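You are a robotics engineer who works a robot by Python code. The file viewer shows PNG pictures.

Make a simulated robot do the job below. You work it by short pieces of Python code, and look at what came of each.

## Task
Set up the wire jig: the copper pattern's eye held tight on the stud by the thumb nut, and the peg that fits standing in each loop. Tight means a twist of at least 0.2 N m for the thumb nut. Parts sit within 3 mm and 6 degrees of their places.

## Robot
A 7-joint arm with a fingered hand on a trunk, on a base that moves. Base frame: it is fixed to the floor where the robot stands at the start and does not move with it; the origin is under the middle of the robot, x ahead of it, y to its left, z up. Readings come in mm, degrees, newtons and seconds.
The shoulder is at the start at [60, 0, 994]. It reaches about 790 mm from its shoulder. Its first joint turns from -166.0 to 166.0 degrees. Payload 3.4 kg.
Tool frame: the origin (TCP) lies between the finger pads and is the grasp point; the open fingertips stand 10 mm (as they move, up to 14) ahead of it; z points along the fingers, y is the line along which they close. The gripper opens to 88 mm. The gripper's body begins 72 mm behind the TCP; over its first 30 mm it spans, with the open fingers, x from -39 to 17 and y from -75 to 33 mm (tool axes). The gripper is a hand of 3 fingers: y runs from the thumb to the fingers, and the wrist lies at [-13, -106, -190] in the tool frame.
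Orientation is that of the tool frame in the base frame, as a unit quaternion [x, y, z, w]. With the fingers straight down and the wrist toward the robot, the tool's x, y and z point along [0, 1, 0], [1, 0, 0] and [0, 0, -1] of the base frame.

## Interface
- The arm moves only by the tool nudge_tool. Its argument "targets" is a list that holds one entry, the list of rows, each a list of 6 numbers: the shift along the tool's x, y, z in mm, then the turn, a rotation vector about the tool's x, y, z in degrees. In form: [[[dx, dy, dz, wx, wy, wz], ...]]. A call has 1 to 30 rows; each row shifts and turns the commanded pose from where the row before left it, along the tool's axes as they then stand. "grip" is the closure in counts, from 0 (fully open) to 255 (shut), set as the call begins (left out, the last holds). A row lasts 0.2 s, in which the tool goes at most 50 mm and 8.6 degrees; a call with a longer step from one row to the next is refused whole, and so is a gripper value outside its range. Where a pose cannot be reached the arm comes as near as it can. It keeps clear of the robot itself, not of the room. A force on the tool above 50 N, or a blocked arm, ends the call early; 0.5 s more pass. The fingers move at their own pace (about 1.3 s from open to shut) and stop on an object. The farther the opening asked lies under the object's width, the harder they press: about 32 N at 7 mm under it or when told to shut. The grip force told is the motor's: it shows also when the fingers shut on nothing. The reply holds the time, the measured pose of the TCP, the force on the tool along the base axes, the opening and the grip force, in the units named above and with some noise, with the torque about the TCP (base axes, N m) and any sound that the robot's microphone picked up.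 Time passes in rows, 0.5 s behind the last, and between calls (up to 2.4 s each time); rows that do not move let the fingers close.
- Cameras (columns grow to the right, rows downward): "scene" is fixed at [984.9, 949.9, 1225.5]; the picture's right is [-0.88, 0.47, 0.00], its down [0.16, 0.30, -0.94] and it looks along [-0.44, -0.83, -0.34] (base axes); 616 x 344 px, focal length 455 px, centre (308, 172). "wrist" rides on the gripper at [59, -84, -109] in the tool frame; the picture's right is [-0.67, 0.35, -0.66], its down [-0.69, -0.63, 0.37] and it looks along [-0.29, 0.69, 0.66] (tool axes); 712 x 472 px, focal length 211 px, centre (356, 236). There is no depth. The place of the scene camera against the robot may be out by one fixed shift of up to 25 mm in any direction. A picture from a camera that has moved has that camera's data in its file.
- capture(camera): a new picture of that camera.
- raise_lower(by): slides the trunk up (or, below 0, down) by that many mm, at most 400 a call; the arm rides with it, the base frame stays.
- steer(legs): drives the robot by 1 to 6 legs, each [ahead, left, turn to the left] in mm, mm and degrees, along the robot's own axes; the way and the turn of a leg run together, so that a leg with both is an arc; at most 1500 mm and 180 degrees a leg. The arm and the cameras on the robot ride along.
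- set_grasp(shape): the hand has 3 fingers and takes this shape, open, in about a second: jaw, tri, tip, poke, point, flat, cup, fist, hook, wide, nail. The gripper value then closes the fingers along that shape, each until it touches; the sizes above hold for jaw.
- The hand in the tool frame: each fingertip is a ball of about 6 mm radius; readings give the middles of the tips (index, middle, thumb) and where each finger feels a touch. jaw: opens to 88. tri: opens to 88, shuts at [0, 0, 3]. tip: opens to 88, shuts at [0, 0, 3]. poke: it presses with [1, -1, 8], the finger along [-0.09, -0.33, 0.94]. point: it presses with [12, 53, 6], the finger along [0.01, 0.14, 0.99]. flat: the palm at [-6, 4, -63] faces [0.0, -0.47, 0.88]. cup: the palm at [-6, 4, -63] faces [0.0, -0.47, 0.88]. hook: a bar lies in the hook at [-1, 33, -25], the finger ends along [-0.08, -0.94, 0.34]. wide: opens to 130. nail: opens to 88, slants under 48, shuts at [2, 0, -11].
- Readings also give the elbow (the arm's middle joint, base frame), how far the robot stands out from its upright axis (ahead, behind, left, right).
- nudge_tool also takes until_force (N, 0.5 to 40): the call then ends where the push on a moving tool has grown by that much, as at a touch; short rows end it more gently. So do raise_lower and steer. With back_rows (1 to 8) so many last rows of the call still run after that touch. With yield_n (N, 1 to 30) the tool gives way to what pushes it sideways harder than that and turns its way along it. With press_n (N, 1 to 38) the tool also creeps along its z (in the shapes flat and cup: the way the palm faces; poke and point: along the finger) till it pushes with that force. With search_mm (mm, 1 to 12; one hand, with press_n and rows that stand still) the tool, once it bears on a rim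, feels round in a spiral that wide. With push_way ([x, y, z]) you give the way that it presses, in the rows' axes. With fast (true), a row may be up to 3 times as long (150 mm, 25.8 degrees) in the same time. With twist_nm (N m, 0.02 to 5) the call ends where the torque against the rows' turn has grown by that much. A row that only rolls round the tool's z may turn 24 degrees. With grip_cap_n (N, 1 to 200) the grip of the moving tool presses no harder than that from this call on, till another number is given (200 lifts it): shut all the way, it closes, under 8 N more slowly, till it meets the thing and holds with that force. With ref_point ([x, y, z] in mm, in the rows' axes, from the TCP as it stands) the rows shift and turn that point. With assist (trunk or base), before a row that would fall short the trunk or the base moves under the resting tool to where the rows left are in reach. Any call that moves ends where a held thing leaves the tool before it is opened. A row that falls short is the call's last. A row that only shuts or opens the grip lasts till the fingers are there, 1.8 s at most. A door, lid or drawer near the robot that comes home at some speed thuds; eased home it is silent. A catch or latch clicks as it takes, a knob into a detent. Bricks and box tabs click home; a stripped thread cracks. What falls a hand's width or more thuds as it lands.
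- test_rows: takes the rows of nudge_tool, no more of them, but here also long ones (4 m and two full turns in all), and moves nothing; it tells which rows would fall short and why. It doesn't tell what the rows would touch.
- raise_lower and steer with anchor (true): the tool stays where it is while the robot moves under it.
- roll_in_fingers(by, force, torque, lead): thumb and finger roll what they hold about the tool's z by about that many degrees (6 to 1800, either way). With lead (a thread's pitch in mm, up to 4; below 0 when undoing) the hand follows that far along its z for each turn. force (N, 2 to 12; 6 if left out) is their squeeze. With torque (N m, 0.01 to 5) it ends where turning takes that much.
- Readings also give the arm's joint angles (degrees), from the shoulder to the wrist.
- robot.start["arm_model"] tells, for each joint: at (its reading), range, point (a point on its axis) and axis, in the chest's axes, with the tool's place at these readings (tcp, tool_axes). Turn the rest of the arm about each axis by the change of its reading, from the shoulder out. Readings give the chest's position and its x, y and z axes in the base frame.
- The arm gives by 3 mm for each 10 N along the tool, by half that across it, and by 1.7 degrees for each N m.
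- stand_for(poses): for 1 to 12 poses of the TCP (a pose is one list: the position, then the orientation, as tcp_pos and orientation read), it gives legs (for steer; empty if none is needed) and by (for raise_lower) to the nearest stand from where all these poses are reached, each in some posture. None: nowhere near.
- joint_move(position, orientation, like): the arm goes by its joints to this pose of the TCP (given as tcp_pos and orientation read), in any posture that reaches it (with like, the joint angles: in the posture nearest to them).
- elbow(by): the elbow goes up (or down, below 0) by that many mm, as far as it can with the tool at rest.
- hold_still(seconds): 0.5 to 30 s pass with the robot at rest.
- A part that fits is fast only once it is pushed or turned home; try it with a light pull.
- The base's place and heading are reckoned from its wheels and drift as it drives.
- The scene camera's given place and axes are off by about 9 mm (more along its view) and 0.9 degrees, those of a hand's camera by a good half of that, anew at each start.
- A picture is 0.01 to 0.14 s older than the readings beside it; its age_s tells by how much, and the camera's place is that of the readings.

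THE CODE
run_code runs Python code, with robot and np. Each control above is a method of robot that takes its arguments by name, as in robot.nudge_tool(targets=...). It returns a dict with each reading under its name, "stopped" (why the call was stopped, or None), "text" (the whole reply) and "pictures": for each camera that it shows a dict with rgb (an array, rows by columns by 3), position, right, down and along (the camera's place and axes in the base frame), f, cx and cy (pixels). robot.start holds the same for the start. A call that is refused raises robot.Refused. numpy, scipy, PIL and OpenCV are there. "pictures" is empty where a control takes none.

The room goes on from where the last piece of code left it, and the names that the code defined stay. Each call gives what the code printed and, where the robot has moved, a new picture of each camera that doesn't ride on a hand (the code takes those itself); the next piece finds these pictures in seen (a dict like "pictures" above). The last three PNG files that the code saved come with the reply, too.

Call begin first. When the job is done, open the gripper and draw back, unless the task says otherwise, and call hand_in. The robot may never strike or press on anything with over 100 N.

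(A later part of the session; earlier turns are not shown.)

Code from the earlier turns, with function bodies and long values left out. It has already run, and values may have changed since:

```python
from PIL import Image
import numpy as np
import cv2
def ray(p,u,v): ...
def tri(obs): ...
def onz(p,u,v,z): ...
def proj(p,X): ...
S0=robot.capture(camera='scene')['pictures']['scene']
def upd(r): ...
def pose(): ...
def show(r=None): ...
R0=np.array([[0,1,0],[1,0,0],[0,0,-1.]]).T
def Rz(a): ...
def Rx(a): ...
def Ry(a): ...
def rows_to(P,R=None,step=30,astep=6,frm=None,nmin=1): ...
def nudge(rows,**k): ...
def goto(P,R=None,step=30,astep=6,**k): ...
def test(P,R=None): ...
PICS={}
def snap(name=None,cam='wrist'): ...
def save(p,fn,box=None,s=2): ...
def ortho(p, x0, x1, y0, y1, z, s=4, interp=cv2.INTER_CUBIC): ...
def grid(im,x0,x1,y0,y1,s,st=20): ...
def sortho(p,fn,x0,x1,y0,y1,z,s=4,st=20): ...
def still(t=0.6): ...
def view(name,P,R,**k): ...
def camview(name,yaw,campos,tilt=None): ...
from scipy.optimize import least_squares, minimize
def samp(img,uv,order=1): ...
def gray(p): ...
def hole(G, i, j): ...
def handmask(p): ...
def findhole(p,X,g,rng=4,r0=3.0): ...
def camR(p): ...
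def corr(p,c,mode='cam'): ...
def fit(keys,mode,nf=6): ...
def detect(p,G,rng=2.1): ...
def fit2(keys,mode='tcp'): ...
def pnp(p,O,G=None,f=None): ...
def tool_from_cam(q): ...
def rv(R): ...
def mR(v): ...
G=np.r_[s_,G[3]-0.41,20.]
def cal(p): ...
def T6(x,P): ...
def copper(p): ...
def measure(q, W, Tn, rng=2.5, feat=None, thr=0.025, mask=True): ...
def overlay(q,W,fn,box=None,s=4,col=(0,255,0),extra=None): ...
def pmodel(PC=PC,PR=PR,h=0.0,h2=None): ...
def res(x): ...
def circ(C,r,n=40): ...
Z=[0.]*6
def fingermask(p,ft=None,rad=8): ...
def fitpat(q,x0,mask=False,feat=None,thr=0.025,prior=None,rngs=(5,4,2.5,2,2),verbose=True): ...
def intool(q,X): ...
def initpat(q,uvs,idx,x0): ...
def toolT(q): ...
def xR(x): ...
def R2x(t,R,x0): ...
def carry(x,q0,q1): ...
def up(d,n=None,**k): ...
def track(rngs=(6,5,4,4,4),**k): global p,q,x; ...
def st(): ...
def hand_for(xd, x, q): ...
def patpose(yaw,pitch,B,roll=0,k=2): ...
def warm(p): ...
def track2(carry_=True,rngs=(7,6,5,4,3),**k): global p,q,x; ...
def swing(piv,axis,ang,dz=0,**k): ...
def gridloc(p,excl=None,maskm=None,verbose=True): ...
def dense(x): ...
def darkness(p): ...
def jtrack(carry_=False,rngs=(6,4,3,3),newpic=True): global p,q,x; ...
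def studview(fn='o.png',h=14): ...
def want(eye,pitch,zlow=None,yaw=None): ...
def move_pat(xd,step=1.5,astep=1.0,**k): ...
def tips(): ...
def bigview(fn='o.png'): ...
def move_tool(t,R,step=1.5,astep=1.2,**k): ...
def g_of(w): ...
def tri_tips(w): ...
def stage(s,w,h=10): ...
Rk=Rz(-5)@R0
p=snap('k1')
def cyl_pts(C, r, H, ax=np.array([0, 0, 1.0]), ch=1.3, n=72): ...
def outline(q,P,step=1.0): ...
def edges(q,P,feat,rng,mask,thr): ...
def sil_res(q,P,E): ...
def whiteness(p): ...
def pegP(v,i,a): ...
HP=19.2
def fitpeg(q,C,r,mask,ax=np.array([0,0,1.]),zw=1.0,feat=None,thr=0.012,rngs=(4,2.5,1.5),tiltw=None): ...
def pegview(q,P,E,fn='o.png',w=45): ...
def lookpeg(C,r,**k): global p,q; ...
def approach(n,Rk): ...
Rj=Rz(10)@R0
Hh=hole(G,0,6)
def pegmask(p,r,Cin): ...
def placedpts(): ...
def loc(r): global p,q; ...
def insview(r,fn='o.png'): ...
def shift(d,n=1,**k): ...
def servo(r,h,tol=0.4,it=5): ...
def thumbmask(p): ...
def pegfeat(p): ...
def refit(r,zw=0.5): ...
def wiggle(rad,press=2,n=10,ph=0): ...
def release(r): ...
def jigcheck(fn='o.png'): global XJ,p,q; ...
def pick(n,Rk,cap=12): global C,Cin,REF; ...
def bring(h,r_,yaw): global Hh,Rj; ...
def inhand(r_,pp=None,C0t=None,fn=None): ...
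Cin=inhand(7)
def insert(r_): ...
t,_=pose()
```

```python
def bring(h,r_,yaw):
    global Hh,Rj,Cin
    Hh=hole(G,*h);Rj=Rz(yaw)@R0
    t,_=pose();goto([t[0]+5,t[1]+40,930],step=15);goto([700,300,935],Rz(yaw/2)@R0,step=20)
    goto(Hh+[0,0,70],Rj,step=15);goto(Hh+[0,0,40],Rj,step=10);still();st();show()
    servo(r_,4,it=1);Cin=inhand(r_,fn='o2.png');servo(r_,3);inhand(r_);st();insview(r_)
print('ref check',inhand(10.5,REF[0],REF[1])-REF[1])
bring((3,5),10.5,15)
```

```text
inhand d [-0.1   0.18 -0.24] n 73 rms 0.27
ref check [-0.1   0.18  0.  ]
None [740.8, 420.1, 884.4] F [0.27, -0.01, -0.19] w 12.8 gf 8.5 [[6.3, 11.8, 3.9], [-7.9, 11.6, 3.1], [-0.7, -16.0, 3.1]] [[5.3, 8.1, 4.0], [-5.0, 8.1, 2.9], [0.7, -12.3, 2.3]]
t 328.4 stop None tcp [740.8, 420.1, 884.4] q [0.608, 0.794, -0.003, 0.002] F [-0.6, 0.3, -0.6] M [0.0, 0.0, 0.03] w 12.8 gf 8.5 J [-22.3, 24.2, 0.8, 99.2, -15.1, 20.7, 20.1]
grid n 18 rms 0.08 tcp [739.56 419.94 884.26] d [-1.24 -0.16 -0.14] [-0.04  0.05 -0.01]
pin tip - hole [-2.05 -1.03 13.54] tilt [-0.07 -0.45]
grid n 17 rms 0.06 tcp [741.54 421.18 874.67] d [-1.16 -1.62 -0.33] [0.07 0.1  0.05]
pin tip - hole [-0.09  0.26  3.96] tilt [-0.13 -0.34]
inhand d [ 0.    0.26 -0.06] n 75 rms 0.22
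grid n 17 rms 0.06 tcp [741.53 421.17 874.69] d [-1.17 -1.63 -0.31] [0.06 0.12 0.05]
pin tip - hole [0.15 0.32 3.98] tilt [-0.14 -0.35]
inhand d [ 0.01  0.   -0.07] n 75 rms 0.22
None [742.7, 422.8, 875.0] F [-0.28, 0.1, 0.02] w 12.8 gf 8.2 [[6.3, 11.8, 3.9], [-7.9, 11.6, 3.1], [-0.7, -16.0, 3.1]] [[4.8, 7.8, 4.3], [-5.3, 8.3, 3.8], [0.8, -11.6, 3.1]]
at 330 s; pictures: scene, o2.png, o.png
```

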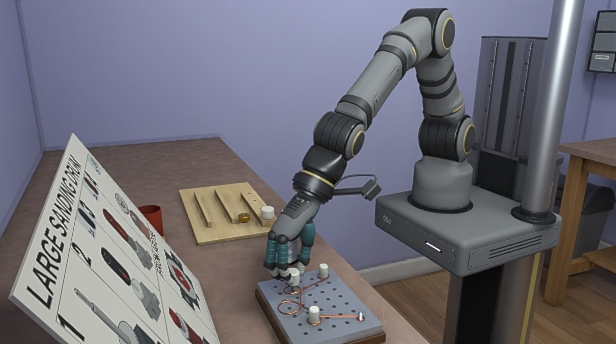

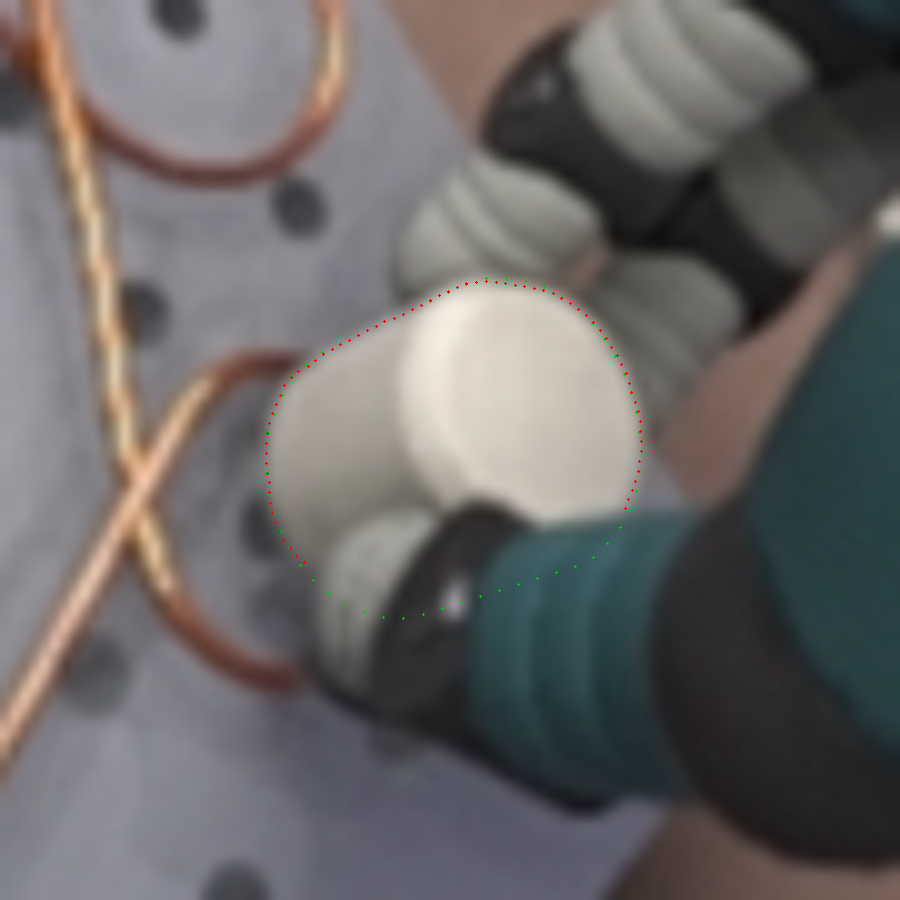

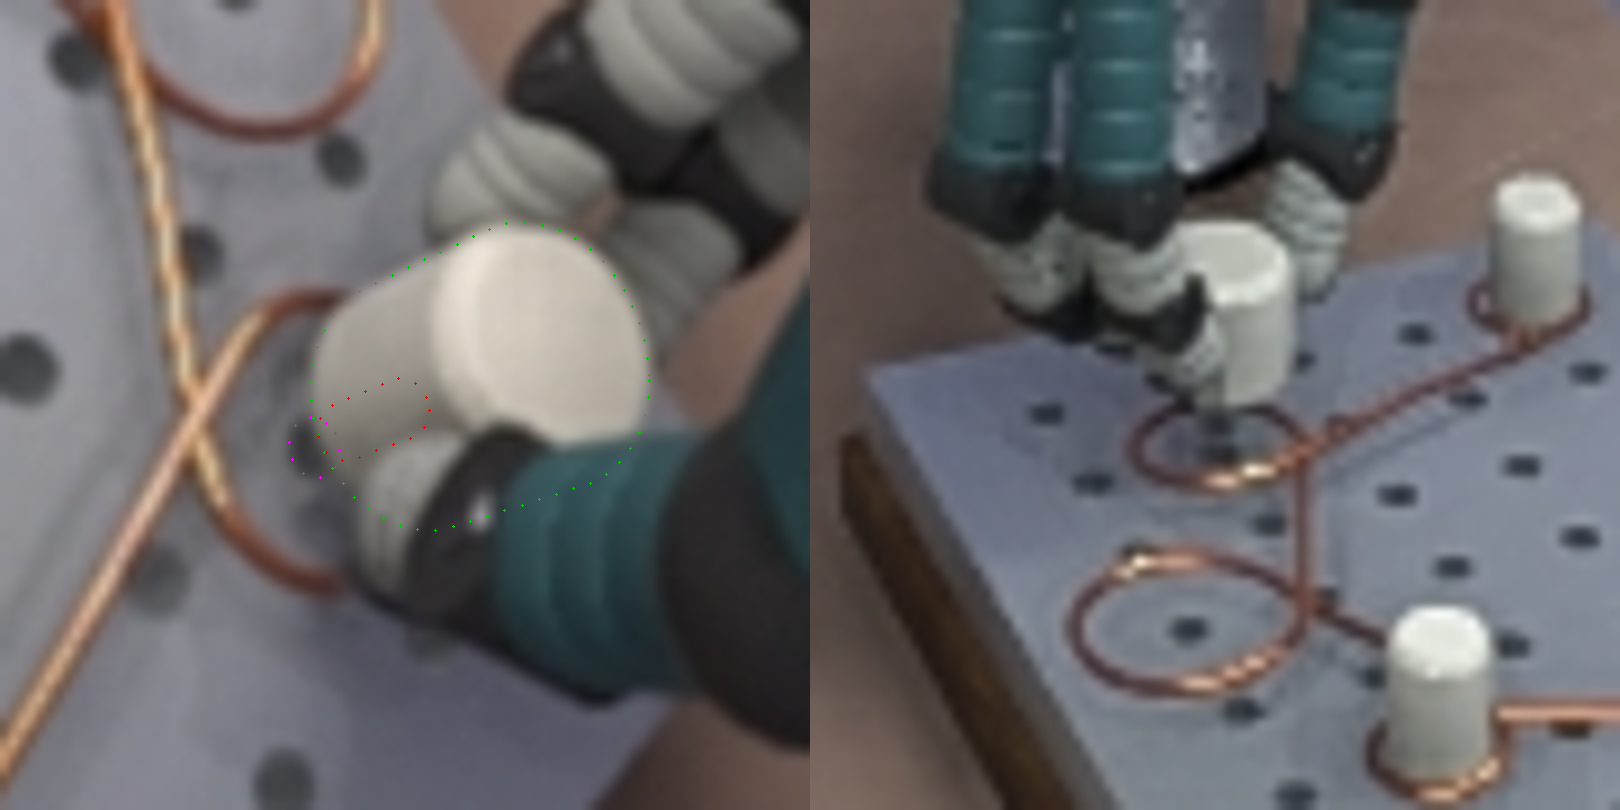

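```python
shift([0,-0.2,-1]);e=insert(10.5)
```

```text
None
None [742.2, 421.8, 866.2] F [-0.71, -0.19, -0.12] w 12.8 gf 8.2 [[6.3, 11.8, 3.9], [-7.9, 11.6, 3.1], [-0.7, -16.0, 3.1]] [[5.4, 8.2, 3.9], [-4.9, 8.4, 4.0], [0.9, -12.3, 2.5]]
grid n 18 rms 0.05 tcp [741.96 421.16 866.62] d [-0.24 -0.64  0.42] [0.07 0.21 0.04]
pin tip - hole [ 0.54  0.32 -4.1 ] tilt [-0.24 -0.34]
None [741.2, 421.1, 860.9] F [0.13, -1.16, 2.98] w 14.7 gf 12.5 [[8.9, 11.2, 2.9], [-7.9, 11.6, 3.1], [-0.4, -16.7, 2.4]] [[5.5, 8.3, 2.9], [-5.2, 8.7, 3.7], [1.0, -12.6, 1.5]]
grid n 18 rms 0.07 tcp [741.53 420.93 859.92] d [ 0.33 -0.17 -0.98] [ 0.1   0.18 -0.01]
pin tip - hole [  0.15   0.06 -10.8 ] tilt [-0.11 -0.38]
at 336 s; pictures: scene, o.png
```

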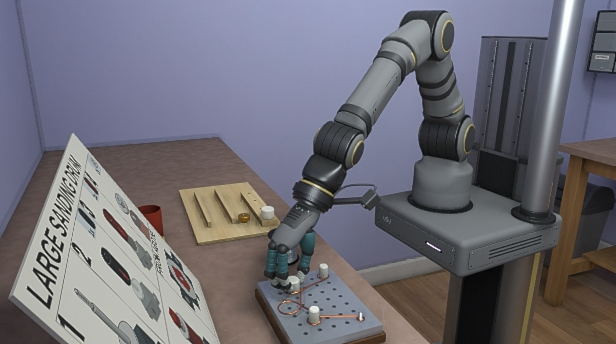

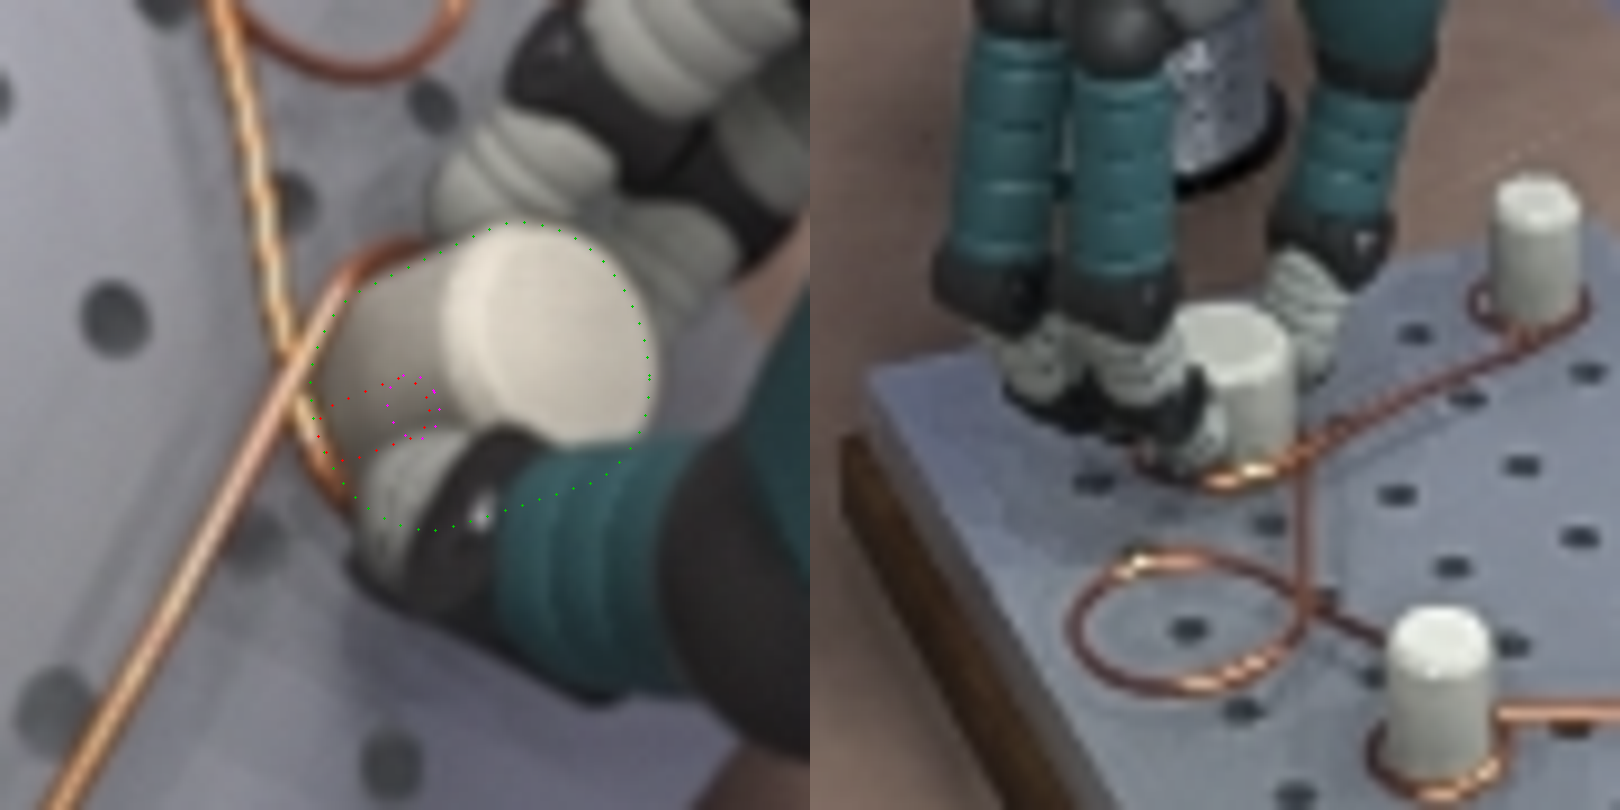

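```python
release(10.5);jigcheck('o1.png')
t,_=pose();goto([t[0],t[1]-20,935]);goto([690,300,935],Rz(5)@R0);goto([665,160,935],Rk)
pick('b',Rk)
```

```text
None [741.6, 421.6, 860.6] F [0.49, 0.15, -0.05] w 30.5 gf 0.1 [[7.8, 20.6, 3.4], [-7.2, 20.7, 3.2], [-0.8, -22.7, 3.1]] None
grid n 18 rms 0.09 tcp [741.38 420.67 898.85] d [-0.82  1.07 -1.05] [0.16 0.18 0.1 ]
pat [688.84 525.27 847.33   0.28  -0.    -4.35] n 122 [ 8  0 28  0  9 23 17 16 21] rms 0.45
[[-0.52 -0.41  1.7 ]
 [-0.24  0.25  2.69]
 [ 0.23  0.44  2.49]
 [ 0.67  0.18  2.3 ]
 [ 0.84 -0.52  1.12]]
peg top [661.34 137.24 862.42] tool [ 2.13 -0.57 17.37] tilt [ 0. -0.] n 104 rms 0.45
None [661.6, 136.7, 858.6] F [0.18, -0.1, -0.09] w 38.8 gf 0.1 [[6.5, 26.1, 2.9], [-7.0, 26.3, 2.5], [0.0, -27.0, 3.3]] None
peg top [661.01 137.51 863.18] tool [ 0.75 -0.66 -4.58] tilt [-0. -0.] n 86 rms 0.34
peg top [660.93 137.82 863.54] tool [-0.38 -0.32 -4.14] tilt [-0. -0.] n 86 rms 0.25
None [661.3, 138.2, 859.4] F [-0.03, -0.32, -0.05] w 20.4 gf 8.1 [[5.9, 15.7, 3.5], [-6.4, 17.2, 3.2], [-0.1, -17.9, 3.5]] [[5.5, 13.4, 3.0], [-5.7, 13.1, 3.0], [-1.0, -13.5, 3.4]]
peg top [660.86 137.69 863.57] tool [-0.51 -0.38 -4.18] tilt [-0.  0.] n 47 rms 0.19
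None [661.3, 138.6, 889.1] F [0.0, -0.07, -0.72] w 21.5 gf 7.9 [[7.5, 16.3, 3.5], [-6.4, 17.2, 3.2], [-0.1, -17.9, 3.5]] [[4.6, 12.3, 3.5], [-5.6, 13.1, 1.9], [-1.3, -13.8, 3.1]]
peg top [660.75 138.09 893.31] tool [-0.53 -0.48 -4.22] tilt [-0. -0.] n 47 rms 0.19
at 357 s; pictures: scene, o1.png, o.png
```

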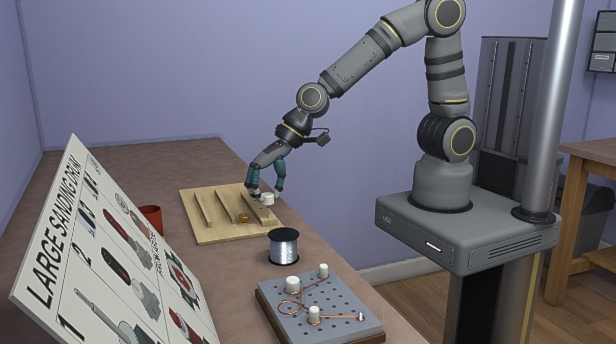

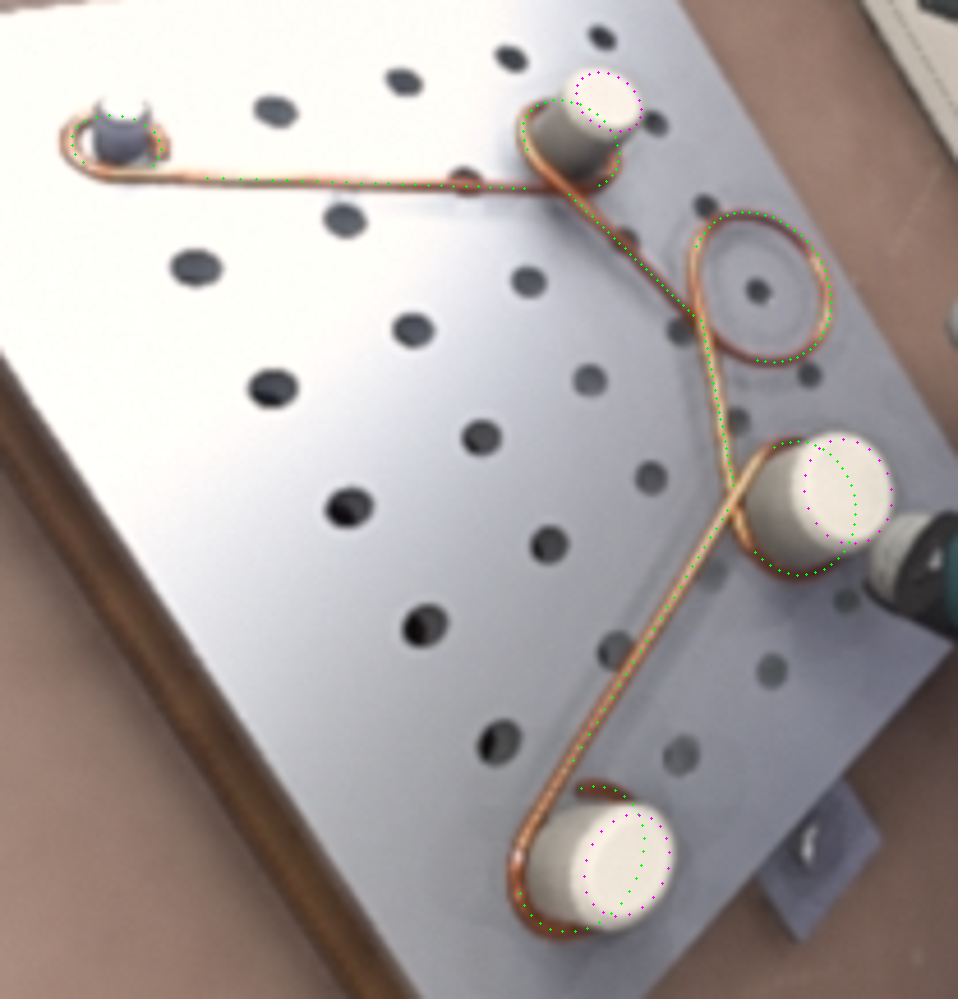

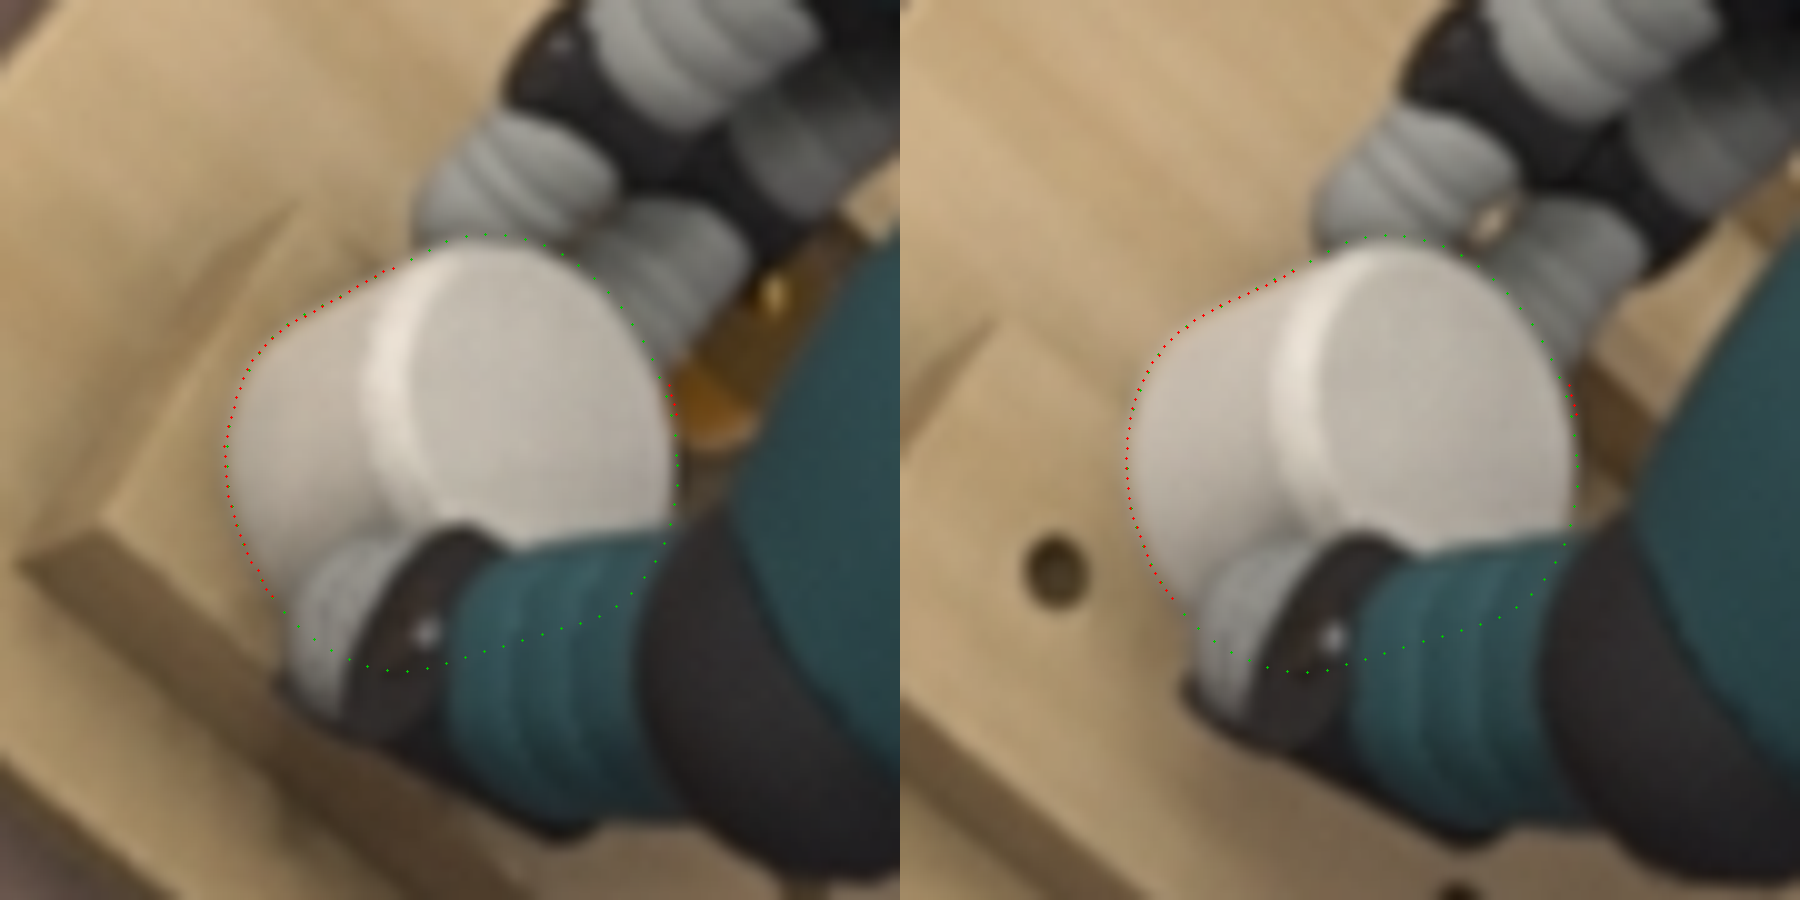

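```python
print('ref check',inhand(14,REF[0],REF[1])-REF[1])
bring((4,3),14,-2)
print(Cin)
```

```text
inhand d [ 0.05 -0.05 -0.49] n 90 rms 0.33
ref check [ 0.05 -0.05  0.  ]
None [762.2, 458.8, 885.5] F [0.17, 0.01, -0.19] w 21.5 gf 8.0 [[7.5, 16.3, 3.5], [-6.4, 17.2, 3.2], [0.4, -18.0, 2.8]] [[4.7, 11.3, 2.9], [-5.7, 13.8, 3.2], [-1.2, -13.8, 3.6]]
t 364.9 stop None tcp [762.2, 458.8, 885.5] q [0.721, 0.693, 0.001, 0.0] F [-1.0, -0.5, 0.2] M [-0.01, -0.01, -0.02] w 21.5 gf 8.0 J [-30.4, 33.2, -0.1, 85.1, -34.8, 34.3, 56.9]
grid n 18 rms 0.08 tcp [762.46 460.22 885.74] d [0.26 1.42 0.24] [-0.07 -0.21  0.09]
pin tip - hole [-1.74  0.79 15.12] tilt [0.29 0.01]
grid n 18 rms 0.08 tcp [764.67 459.31 874.16] d [-0.33  0.71  0.06] [-0.04 -0.04  0.07]
pin tip - hole [ 0.4  -0.11  3.55] tilt [0.12 0.04]
inhand d [ 0.15 -0.14 -0.43] n 90 rms 0.30
grid n 18 rms 0.08 tcp [764.67 459.3  874.17] d [-0.33  0.7   0.07] [-0.03 -0.04  0.07]
pin tip - hole [0.27 0.05 3.56] tilt [0.12 0.05]
inhand d [-0.01 -0.   -0.42] n 90 rms 0.30
None [765.0, 458.6, 874.1] F [-0.03, -0.05, -0.24] w 21.5 gf 8.4 [[7.5, 16.3, 3.5], [-6.4, 17.2, 3.2], [0.4, -18.0, 2.8]] [[4.9, 12.0, 3.0], [-7.1, 13.8, 2.6], [-0.3, -13.8, 2.9]]
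[-0.38 -0.62 -4.22]
at 366 s; pictures: scene, o2.png, o.png
```

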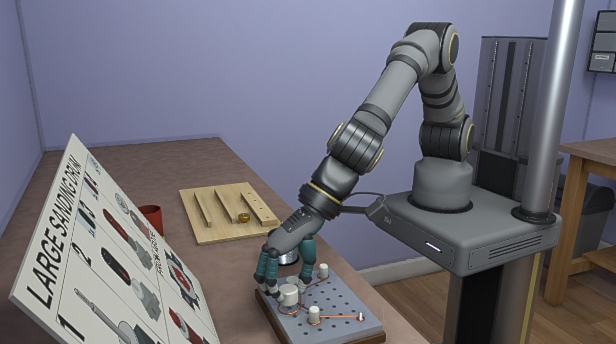

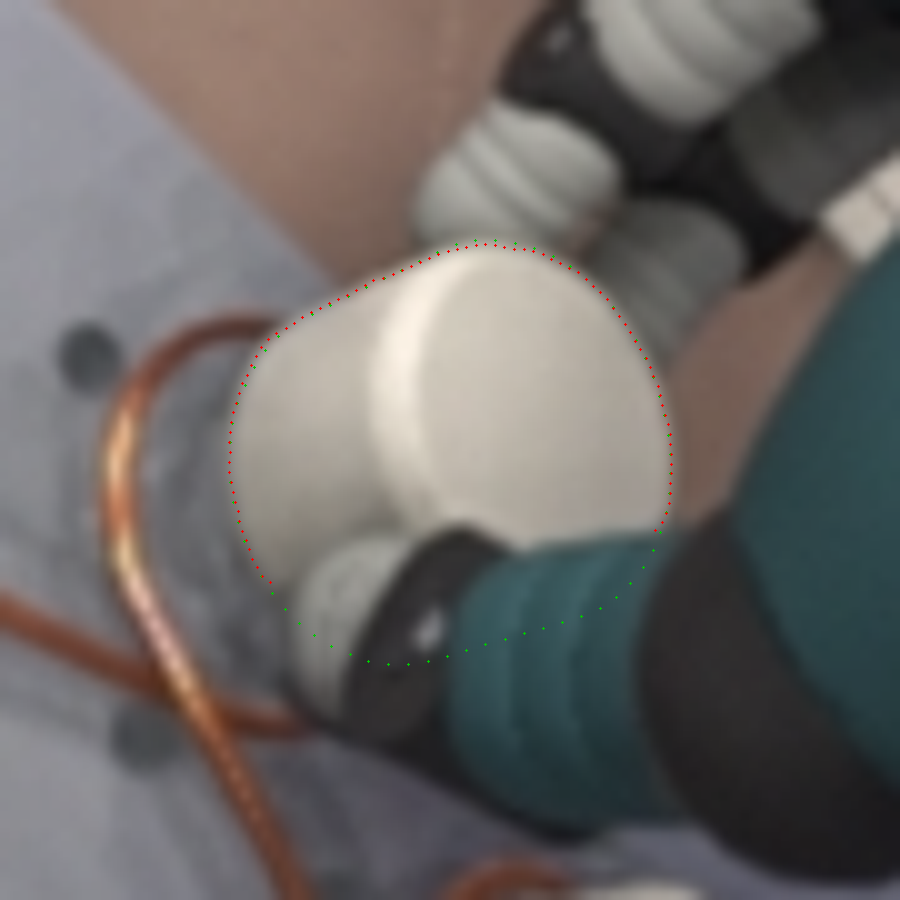

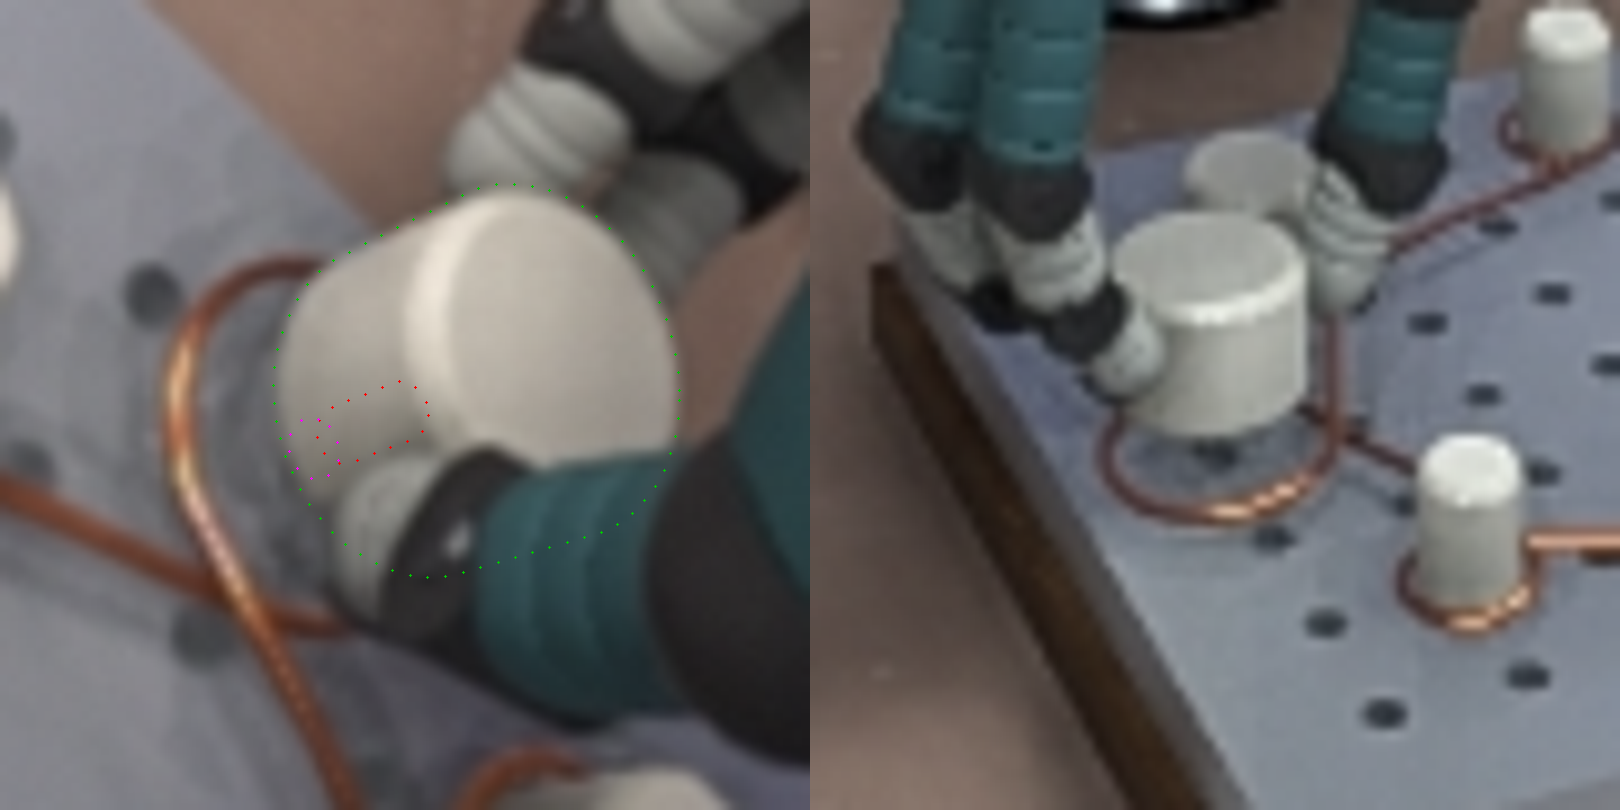

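```python
Cin=Cin+[-0.55,0.8,1.0];servo(14,2.5,tol=0.35);e=insert(14)
```

```text
grid n 18 rms 0.08 tcp [764.67 459.31 874.17] d [-0.33  0.71  0.07] [-0.04 -0.04  0.08]
pin tip - hole [ 1.05 -0.53  2.56] tilt [0.12 0.04]
grid n 18 rms 0.10 tcp [763.23 459.73 873.49] d [-0.17  0.43  0.39] [-0.05 -0.03  0.04]
pin tip - hole [-0.39 -0.11  1.88] tilt [0.11 0.03]
grid n 18 rms 0.08 tcp [764.   460.19 873.93] d [-0.7   1.19 -0.77] [-0.01 -0.06  0.06]
pin tip - hole [0.39 0.36 2.31] tilt [0.15 0.07]
grid n 18 rms 0.10 tcp [763.47 460.19 874.22] d [-0.03  0.09 -1.18] [-0.05  0.02  0.07]
pin tip - hole [-0.18  0.34  2.61] tilt [0.07 0.03]
grid n 18 rms 0.09 tcp [763.78 459.65 874.57] d [-0.02  0.15 -1.13] [-0.05  0.    0.03]
pin tip - hole [ 0.14 -0.2   2.96] tilt [0.08 0.03]
stopped in row 5: the force on the tool changed by as much as was asked; the commanded pose now lies on the row's line, as far along as the tool got
None [763.9, 459.8, 873.3] F [-0.49, 0.01, 1.77] w 21.3 gf 8.0 [[6.8, 16.1, 3.2], [-6.6, 17.3, 3.9], [0.0, -17.6, 1.8]] [[4.9, 12.8, 2.7], [-7.3, 13.5, 3.6], [-0.8, -13.1, 1.7]]
grid n 17 rms 0.07 tcp [763.45 459.42 873.1 ] d [-0.45 -0.38 -0.2 ] [ 0.   -0.04  0.05]
pin tip - hole [-0.17 -0.4   1.49] tilt [0.13 0.08]
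None [763.5, 460.8, 873.1] F [-0.32, 0.26, 1.47] w 21.5 gf 7.7 [[6.4, 16.2, 3.1], [-6.6, 17.3, 3.9], [0.0, -17.6, 1.8]] [[5.3, 12.7, 2.4], [-6.2, 13.3, 2.9], [-1.1, -13.8, 2.5]]
grid n 17 rms 0.08 tcp [763.28 459.89 872.95] d [-0.22 -0.91 -0.15] [-0.04  0.02  0.06]
pin tip - hole [-0.37  0.05  1.34] tilt [0.06 0.04]
None [764.6, 460.9, 868.0] F [-0.41, 0.34, -0.06] w 21.0 gf 9.0 [[6.4, 16.2, 3.1], [-6.3, 16.9, 3.8], [0.0, -17.6, 1.8]] [[4.0, 12.0, 3.0], [-6.5, 14.5, 3.9], [-1.2, -14.4, 1.4]]
grid n 17 rms 0.09 tcp [763.66 460.04 868.18] d [-0.94 -0.86  0.18] [0.03 0.04 0.05]
pin tip - hole [ 0.    0.23 -3.43] tilt [0.04 0.11]
None [762.5, 460.2, 862.5] F [0.45, 2.25, 2.97] w 18.8 gf 12.3 [[7.0, 14.0, 2.6], [-7.6, 16.5, 3.5], [-0.5, -16.9, 1.2]] [[4.4, 11.9, 3.3], [-5.9, 12.2, 3.9], [0.3, -13.2, 2.6]]
grid n 18 rms 0.07 tcp [763.62 460.44 862.28] d [ 1.12  0.24 -0.22] [0.07 0.01 0.1 ]
pin tip - hole [ 0.01  0.61 -9.33] tilt [0.15 0.07]
at 383 s; pictures: scene, o.png
```

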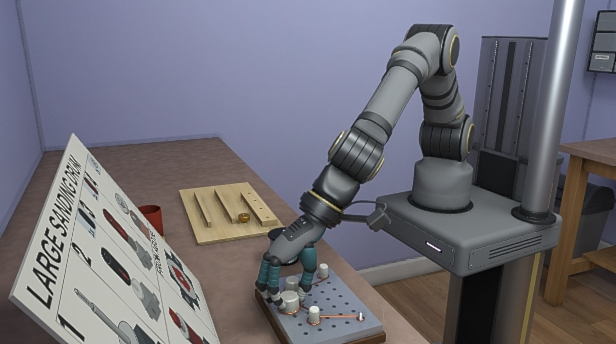

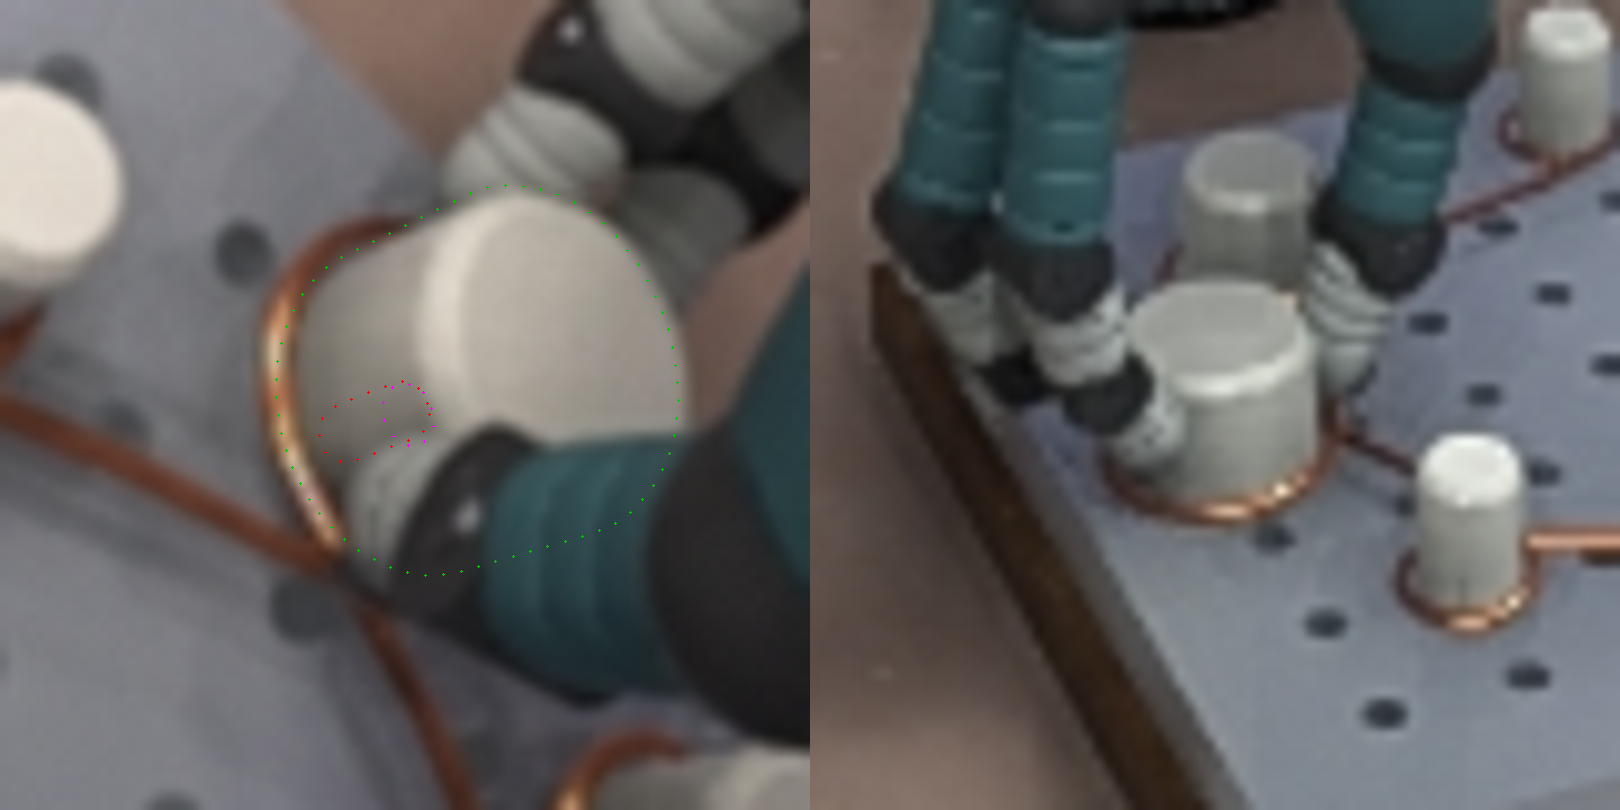

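```python
release(14);goto([745,440,915],Rz(10)@R0,step=15);still();jigcheck('o1.png')
save(snap(cam='scene'),'s.png',(250,245,390,344),8)
```

```text
None [764.3, 459.9, 861.8] F [-0.14, -0.27, -0.08] w 37.0 gf 0.1 [[7.0, 23.7, 3.3], [-7.9, 24.2, 2.5], [0.0, -24.7, 1.3]] None
grid n 17 rms 0.08 tcp [743.5  439.71 916.1 ] d [-0.3  -0.19 -0.1 ] [-0.04 -0.22  0.05]
pat [688.82 525.15 847.74   0.27  -0.03  -4.34] n 82 [ 8  0  0  0  6 23 14 11 20] rms 0.29
[[-0.55 -0.53  2.11]
 [-0.26  0.14  3.12]
 [ 0.23  0.34  2.94]
 [ 0.67  0.07  2.75]
 [ 0.85 -0.64  1.54]]
at 390 s; pictures: scene, o1.png, s.png
```

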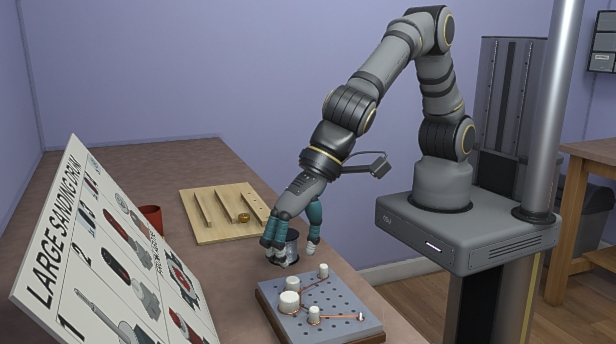

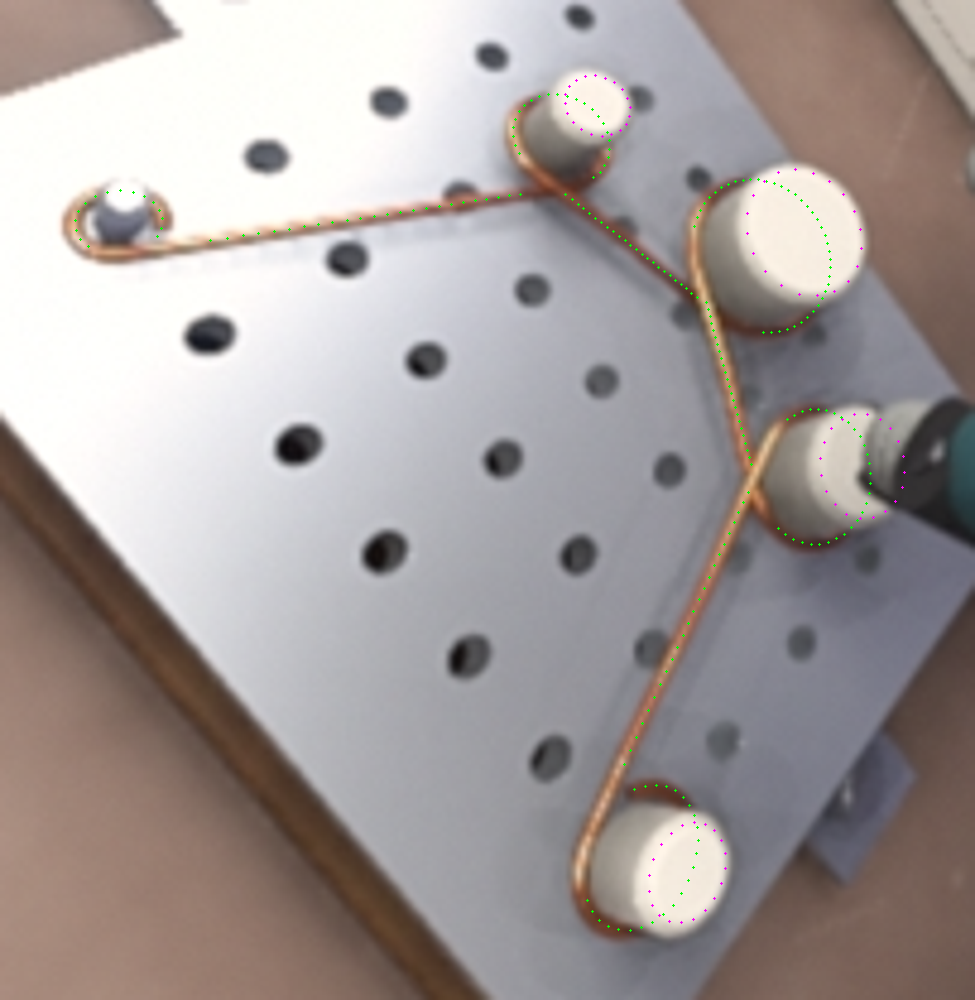

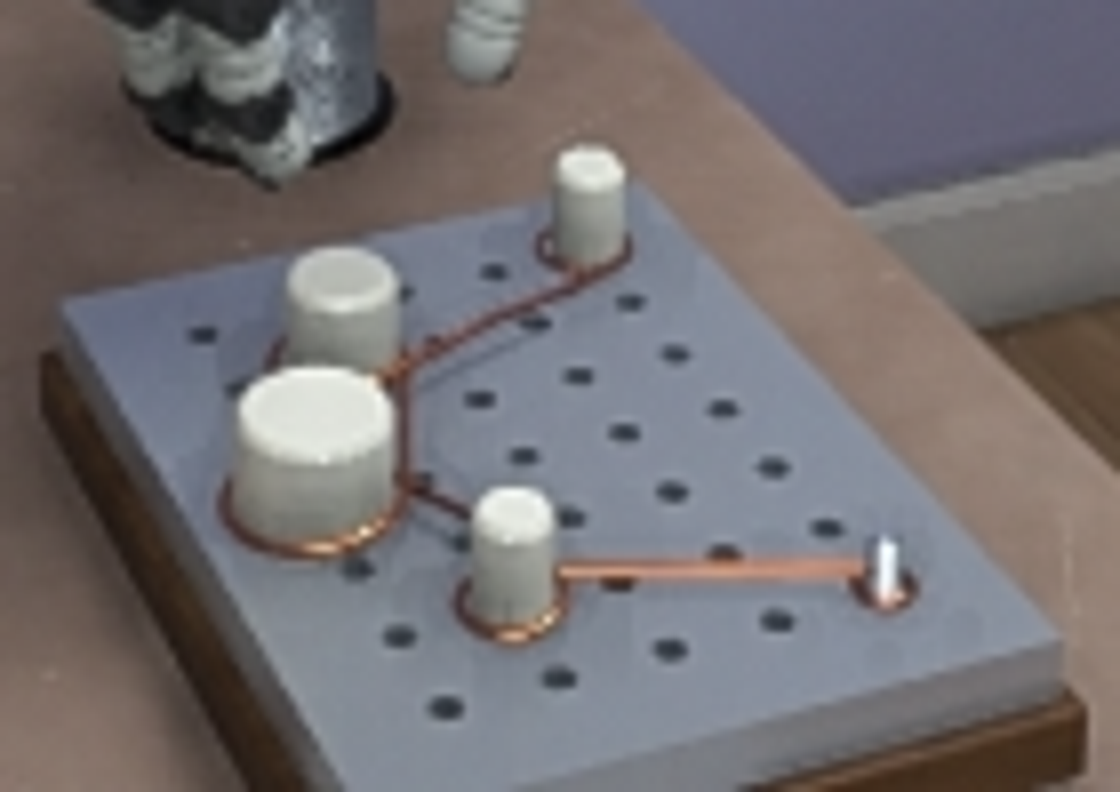

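```python
goto([720,330,940],Rz(0)@R0);goto([690,170,930],Rz(-20)@R0)
Rn_=Rz(-95.7)@R0
N0=np.array([704,107.2,843.5])
test(N0+[0,0,40],Rn_)
p=view('n0',[700,40,900],Rz(-60)@R0)
p=view('n1',N0+[0,0,35],Rn_,grip=g_of(34));show()
ims=[]
def nutpts(C,ax=np.array([0,0,1.]),r=12,H=10):
    return np.vstack([cyl_pts(C,r,H,ax,ch=0.7,n=24)])
for k in ['t3','t7','t5','k1','n0','n1']:
    qq=cal(PICS[k]);u,v=proj(qq,N0-[0,0,6]);w=35 if k in('t3','n0') else 25;b=(int(u)-w,int(v)-w,int(u)+w,int(v)+w)
    im=overlay(qq,np.vstack([circ(N0,12,24),circ(N0,3,12),circ(N0-[0,0,10],12,24)]),None,b,490/(2*w),extra=circ([N0[0],N0[1],828],7,16));ims.append(cv2.resize(im,(490,490)))
Image.fromarray(np.vstack([np.hstack(ims[:3]),np.hstack(ims[3:])])).save('o.png')
save(S0,'s.png',(230,203,258,231),24)
```

```text
every row is in reach
fingertips at the last pose, as now bent (base frame): [[708.0, 85.0, 881.0], [693.0, 86.0, 881.0], [706.0, 135.0, 882.0]]
t 397.7 stop None tcp [704.1, 107.4, 877.6] q [0.999, -0.05, 0.002, 0.001] F [0.3, -0.1, 0.1] M [-0.03, -0.02, -0.04] w 33.2 gf 0.0 J [-13.0, 31.6, -17.7, 90.9, -31.0, 64.6, 108.4]
at 398 s; pictures: scene, o.png, s.png
```

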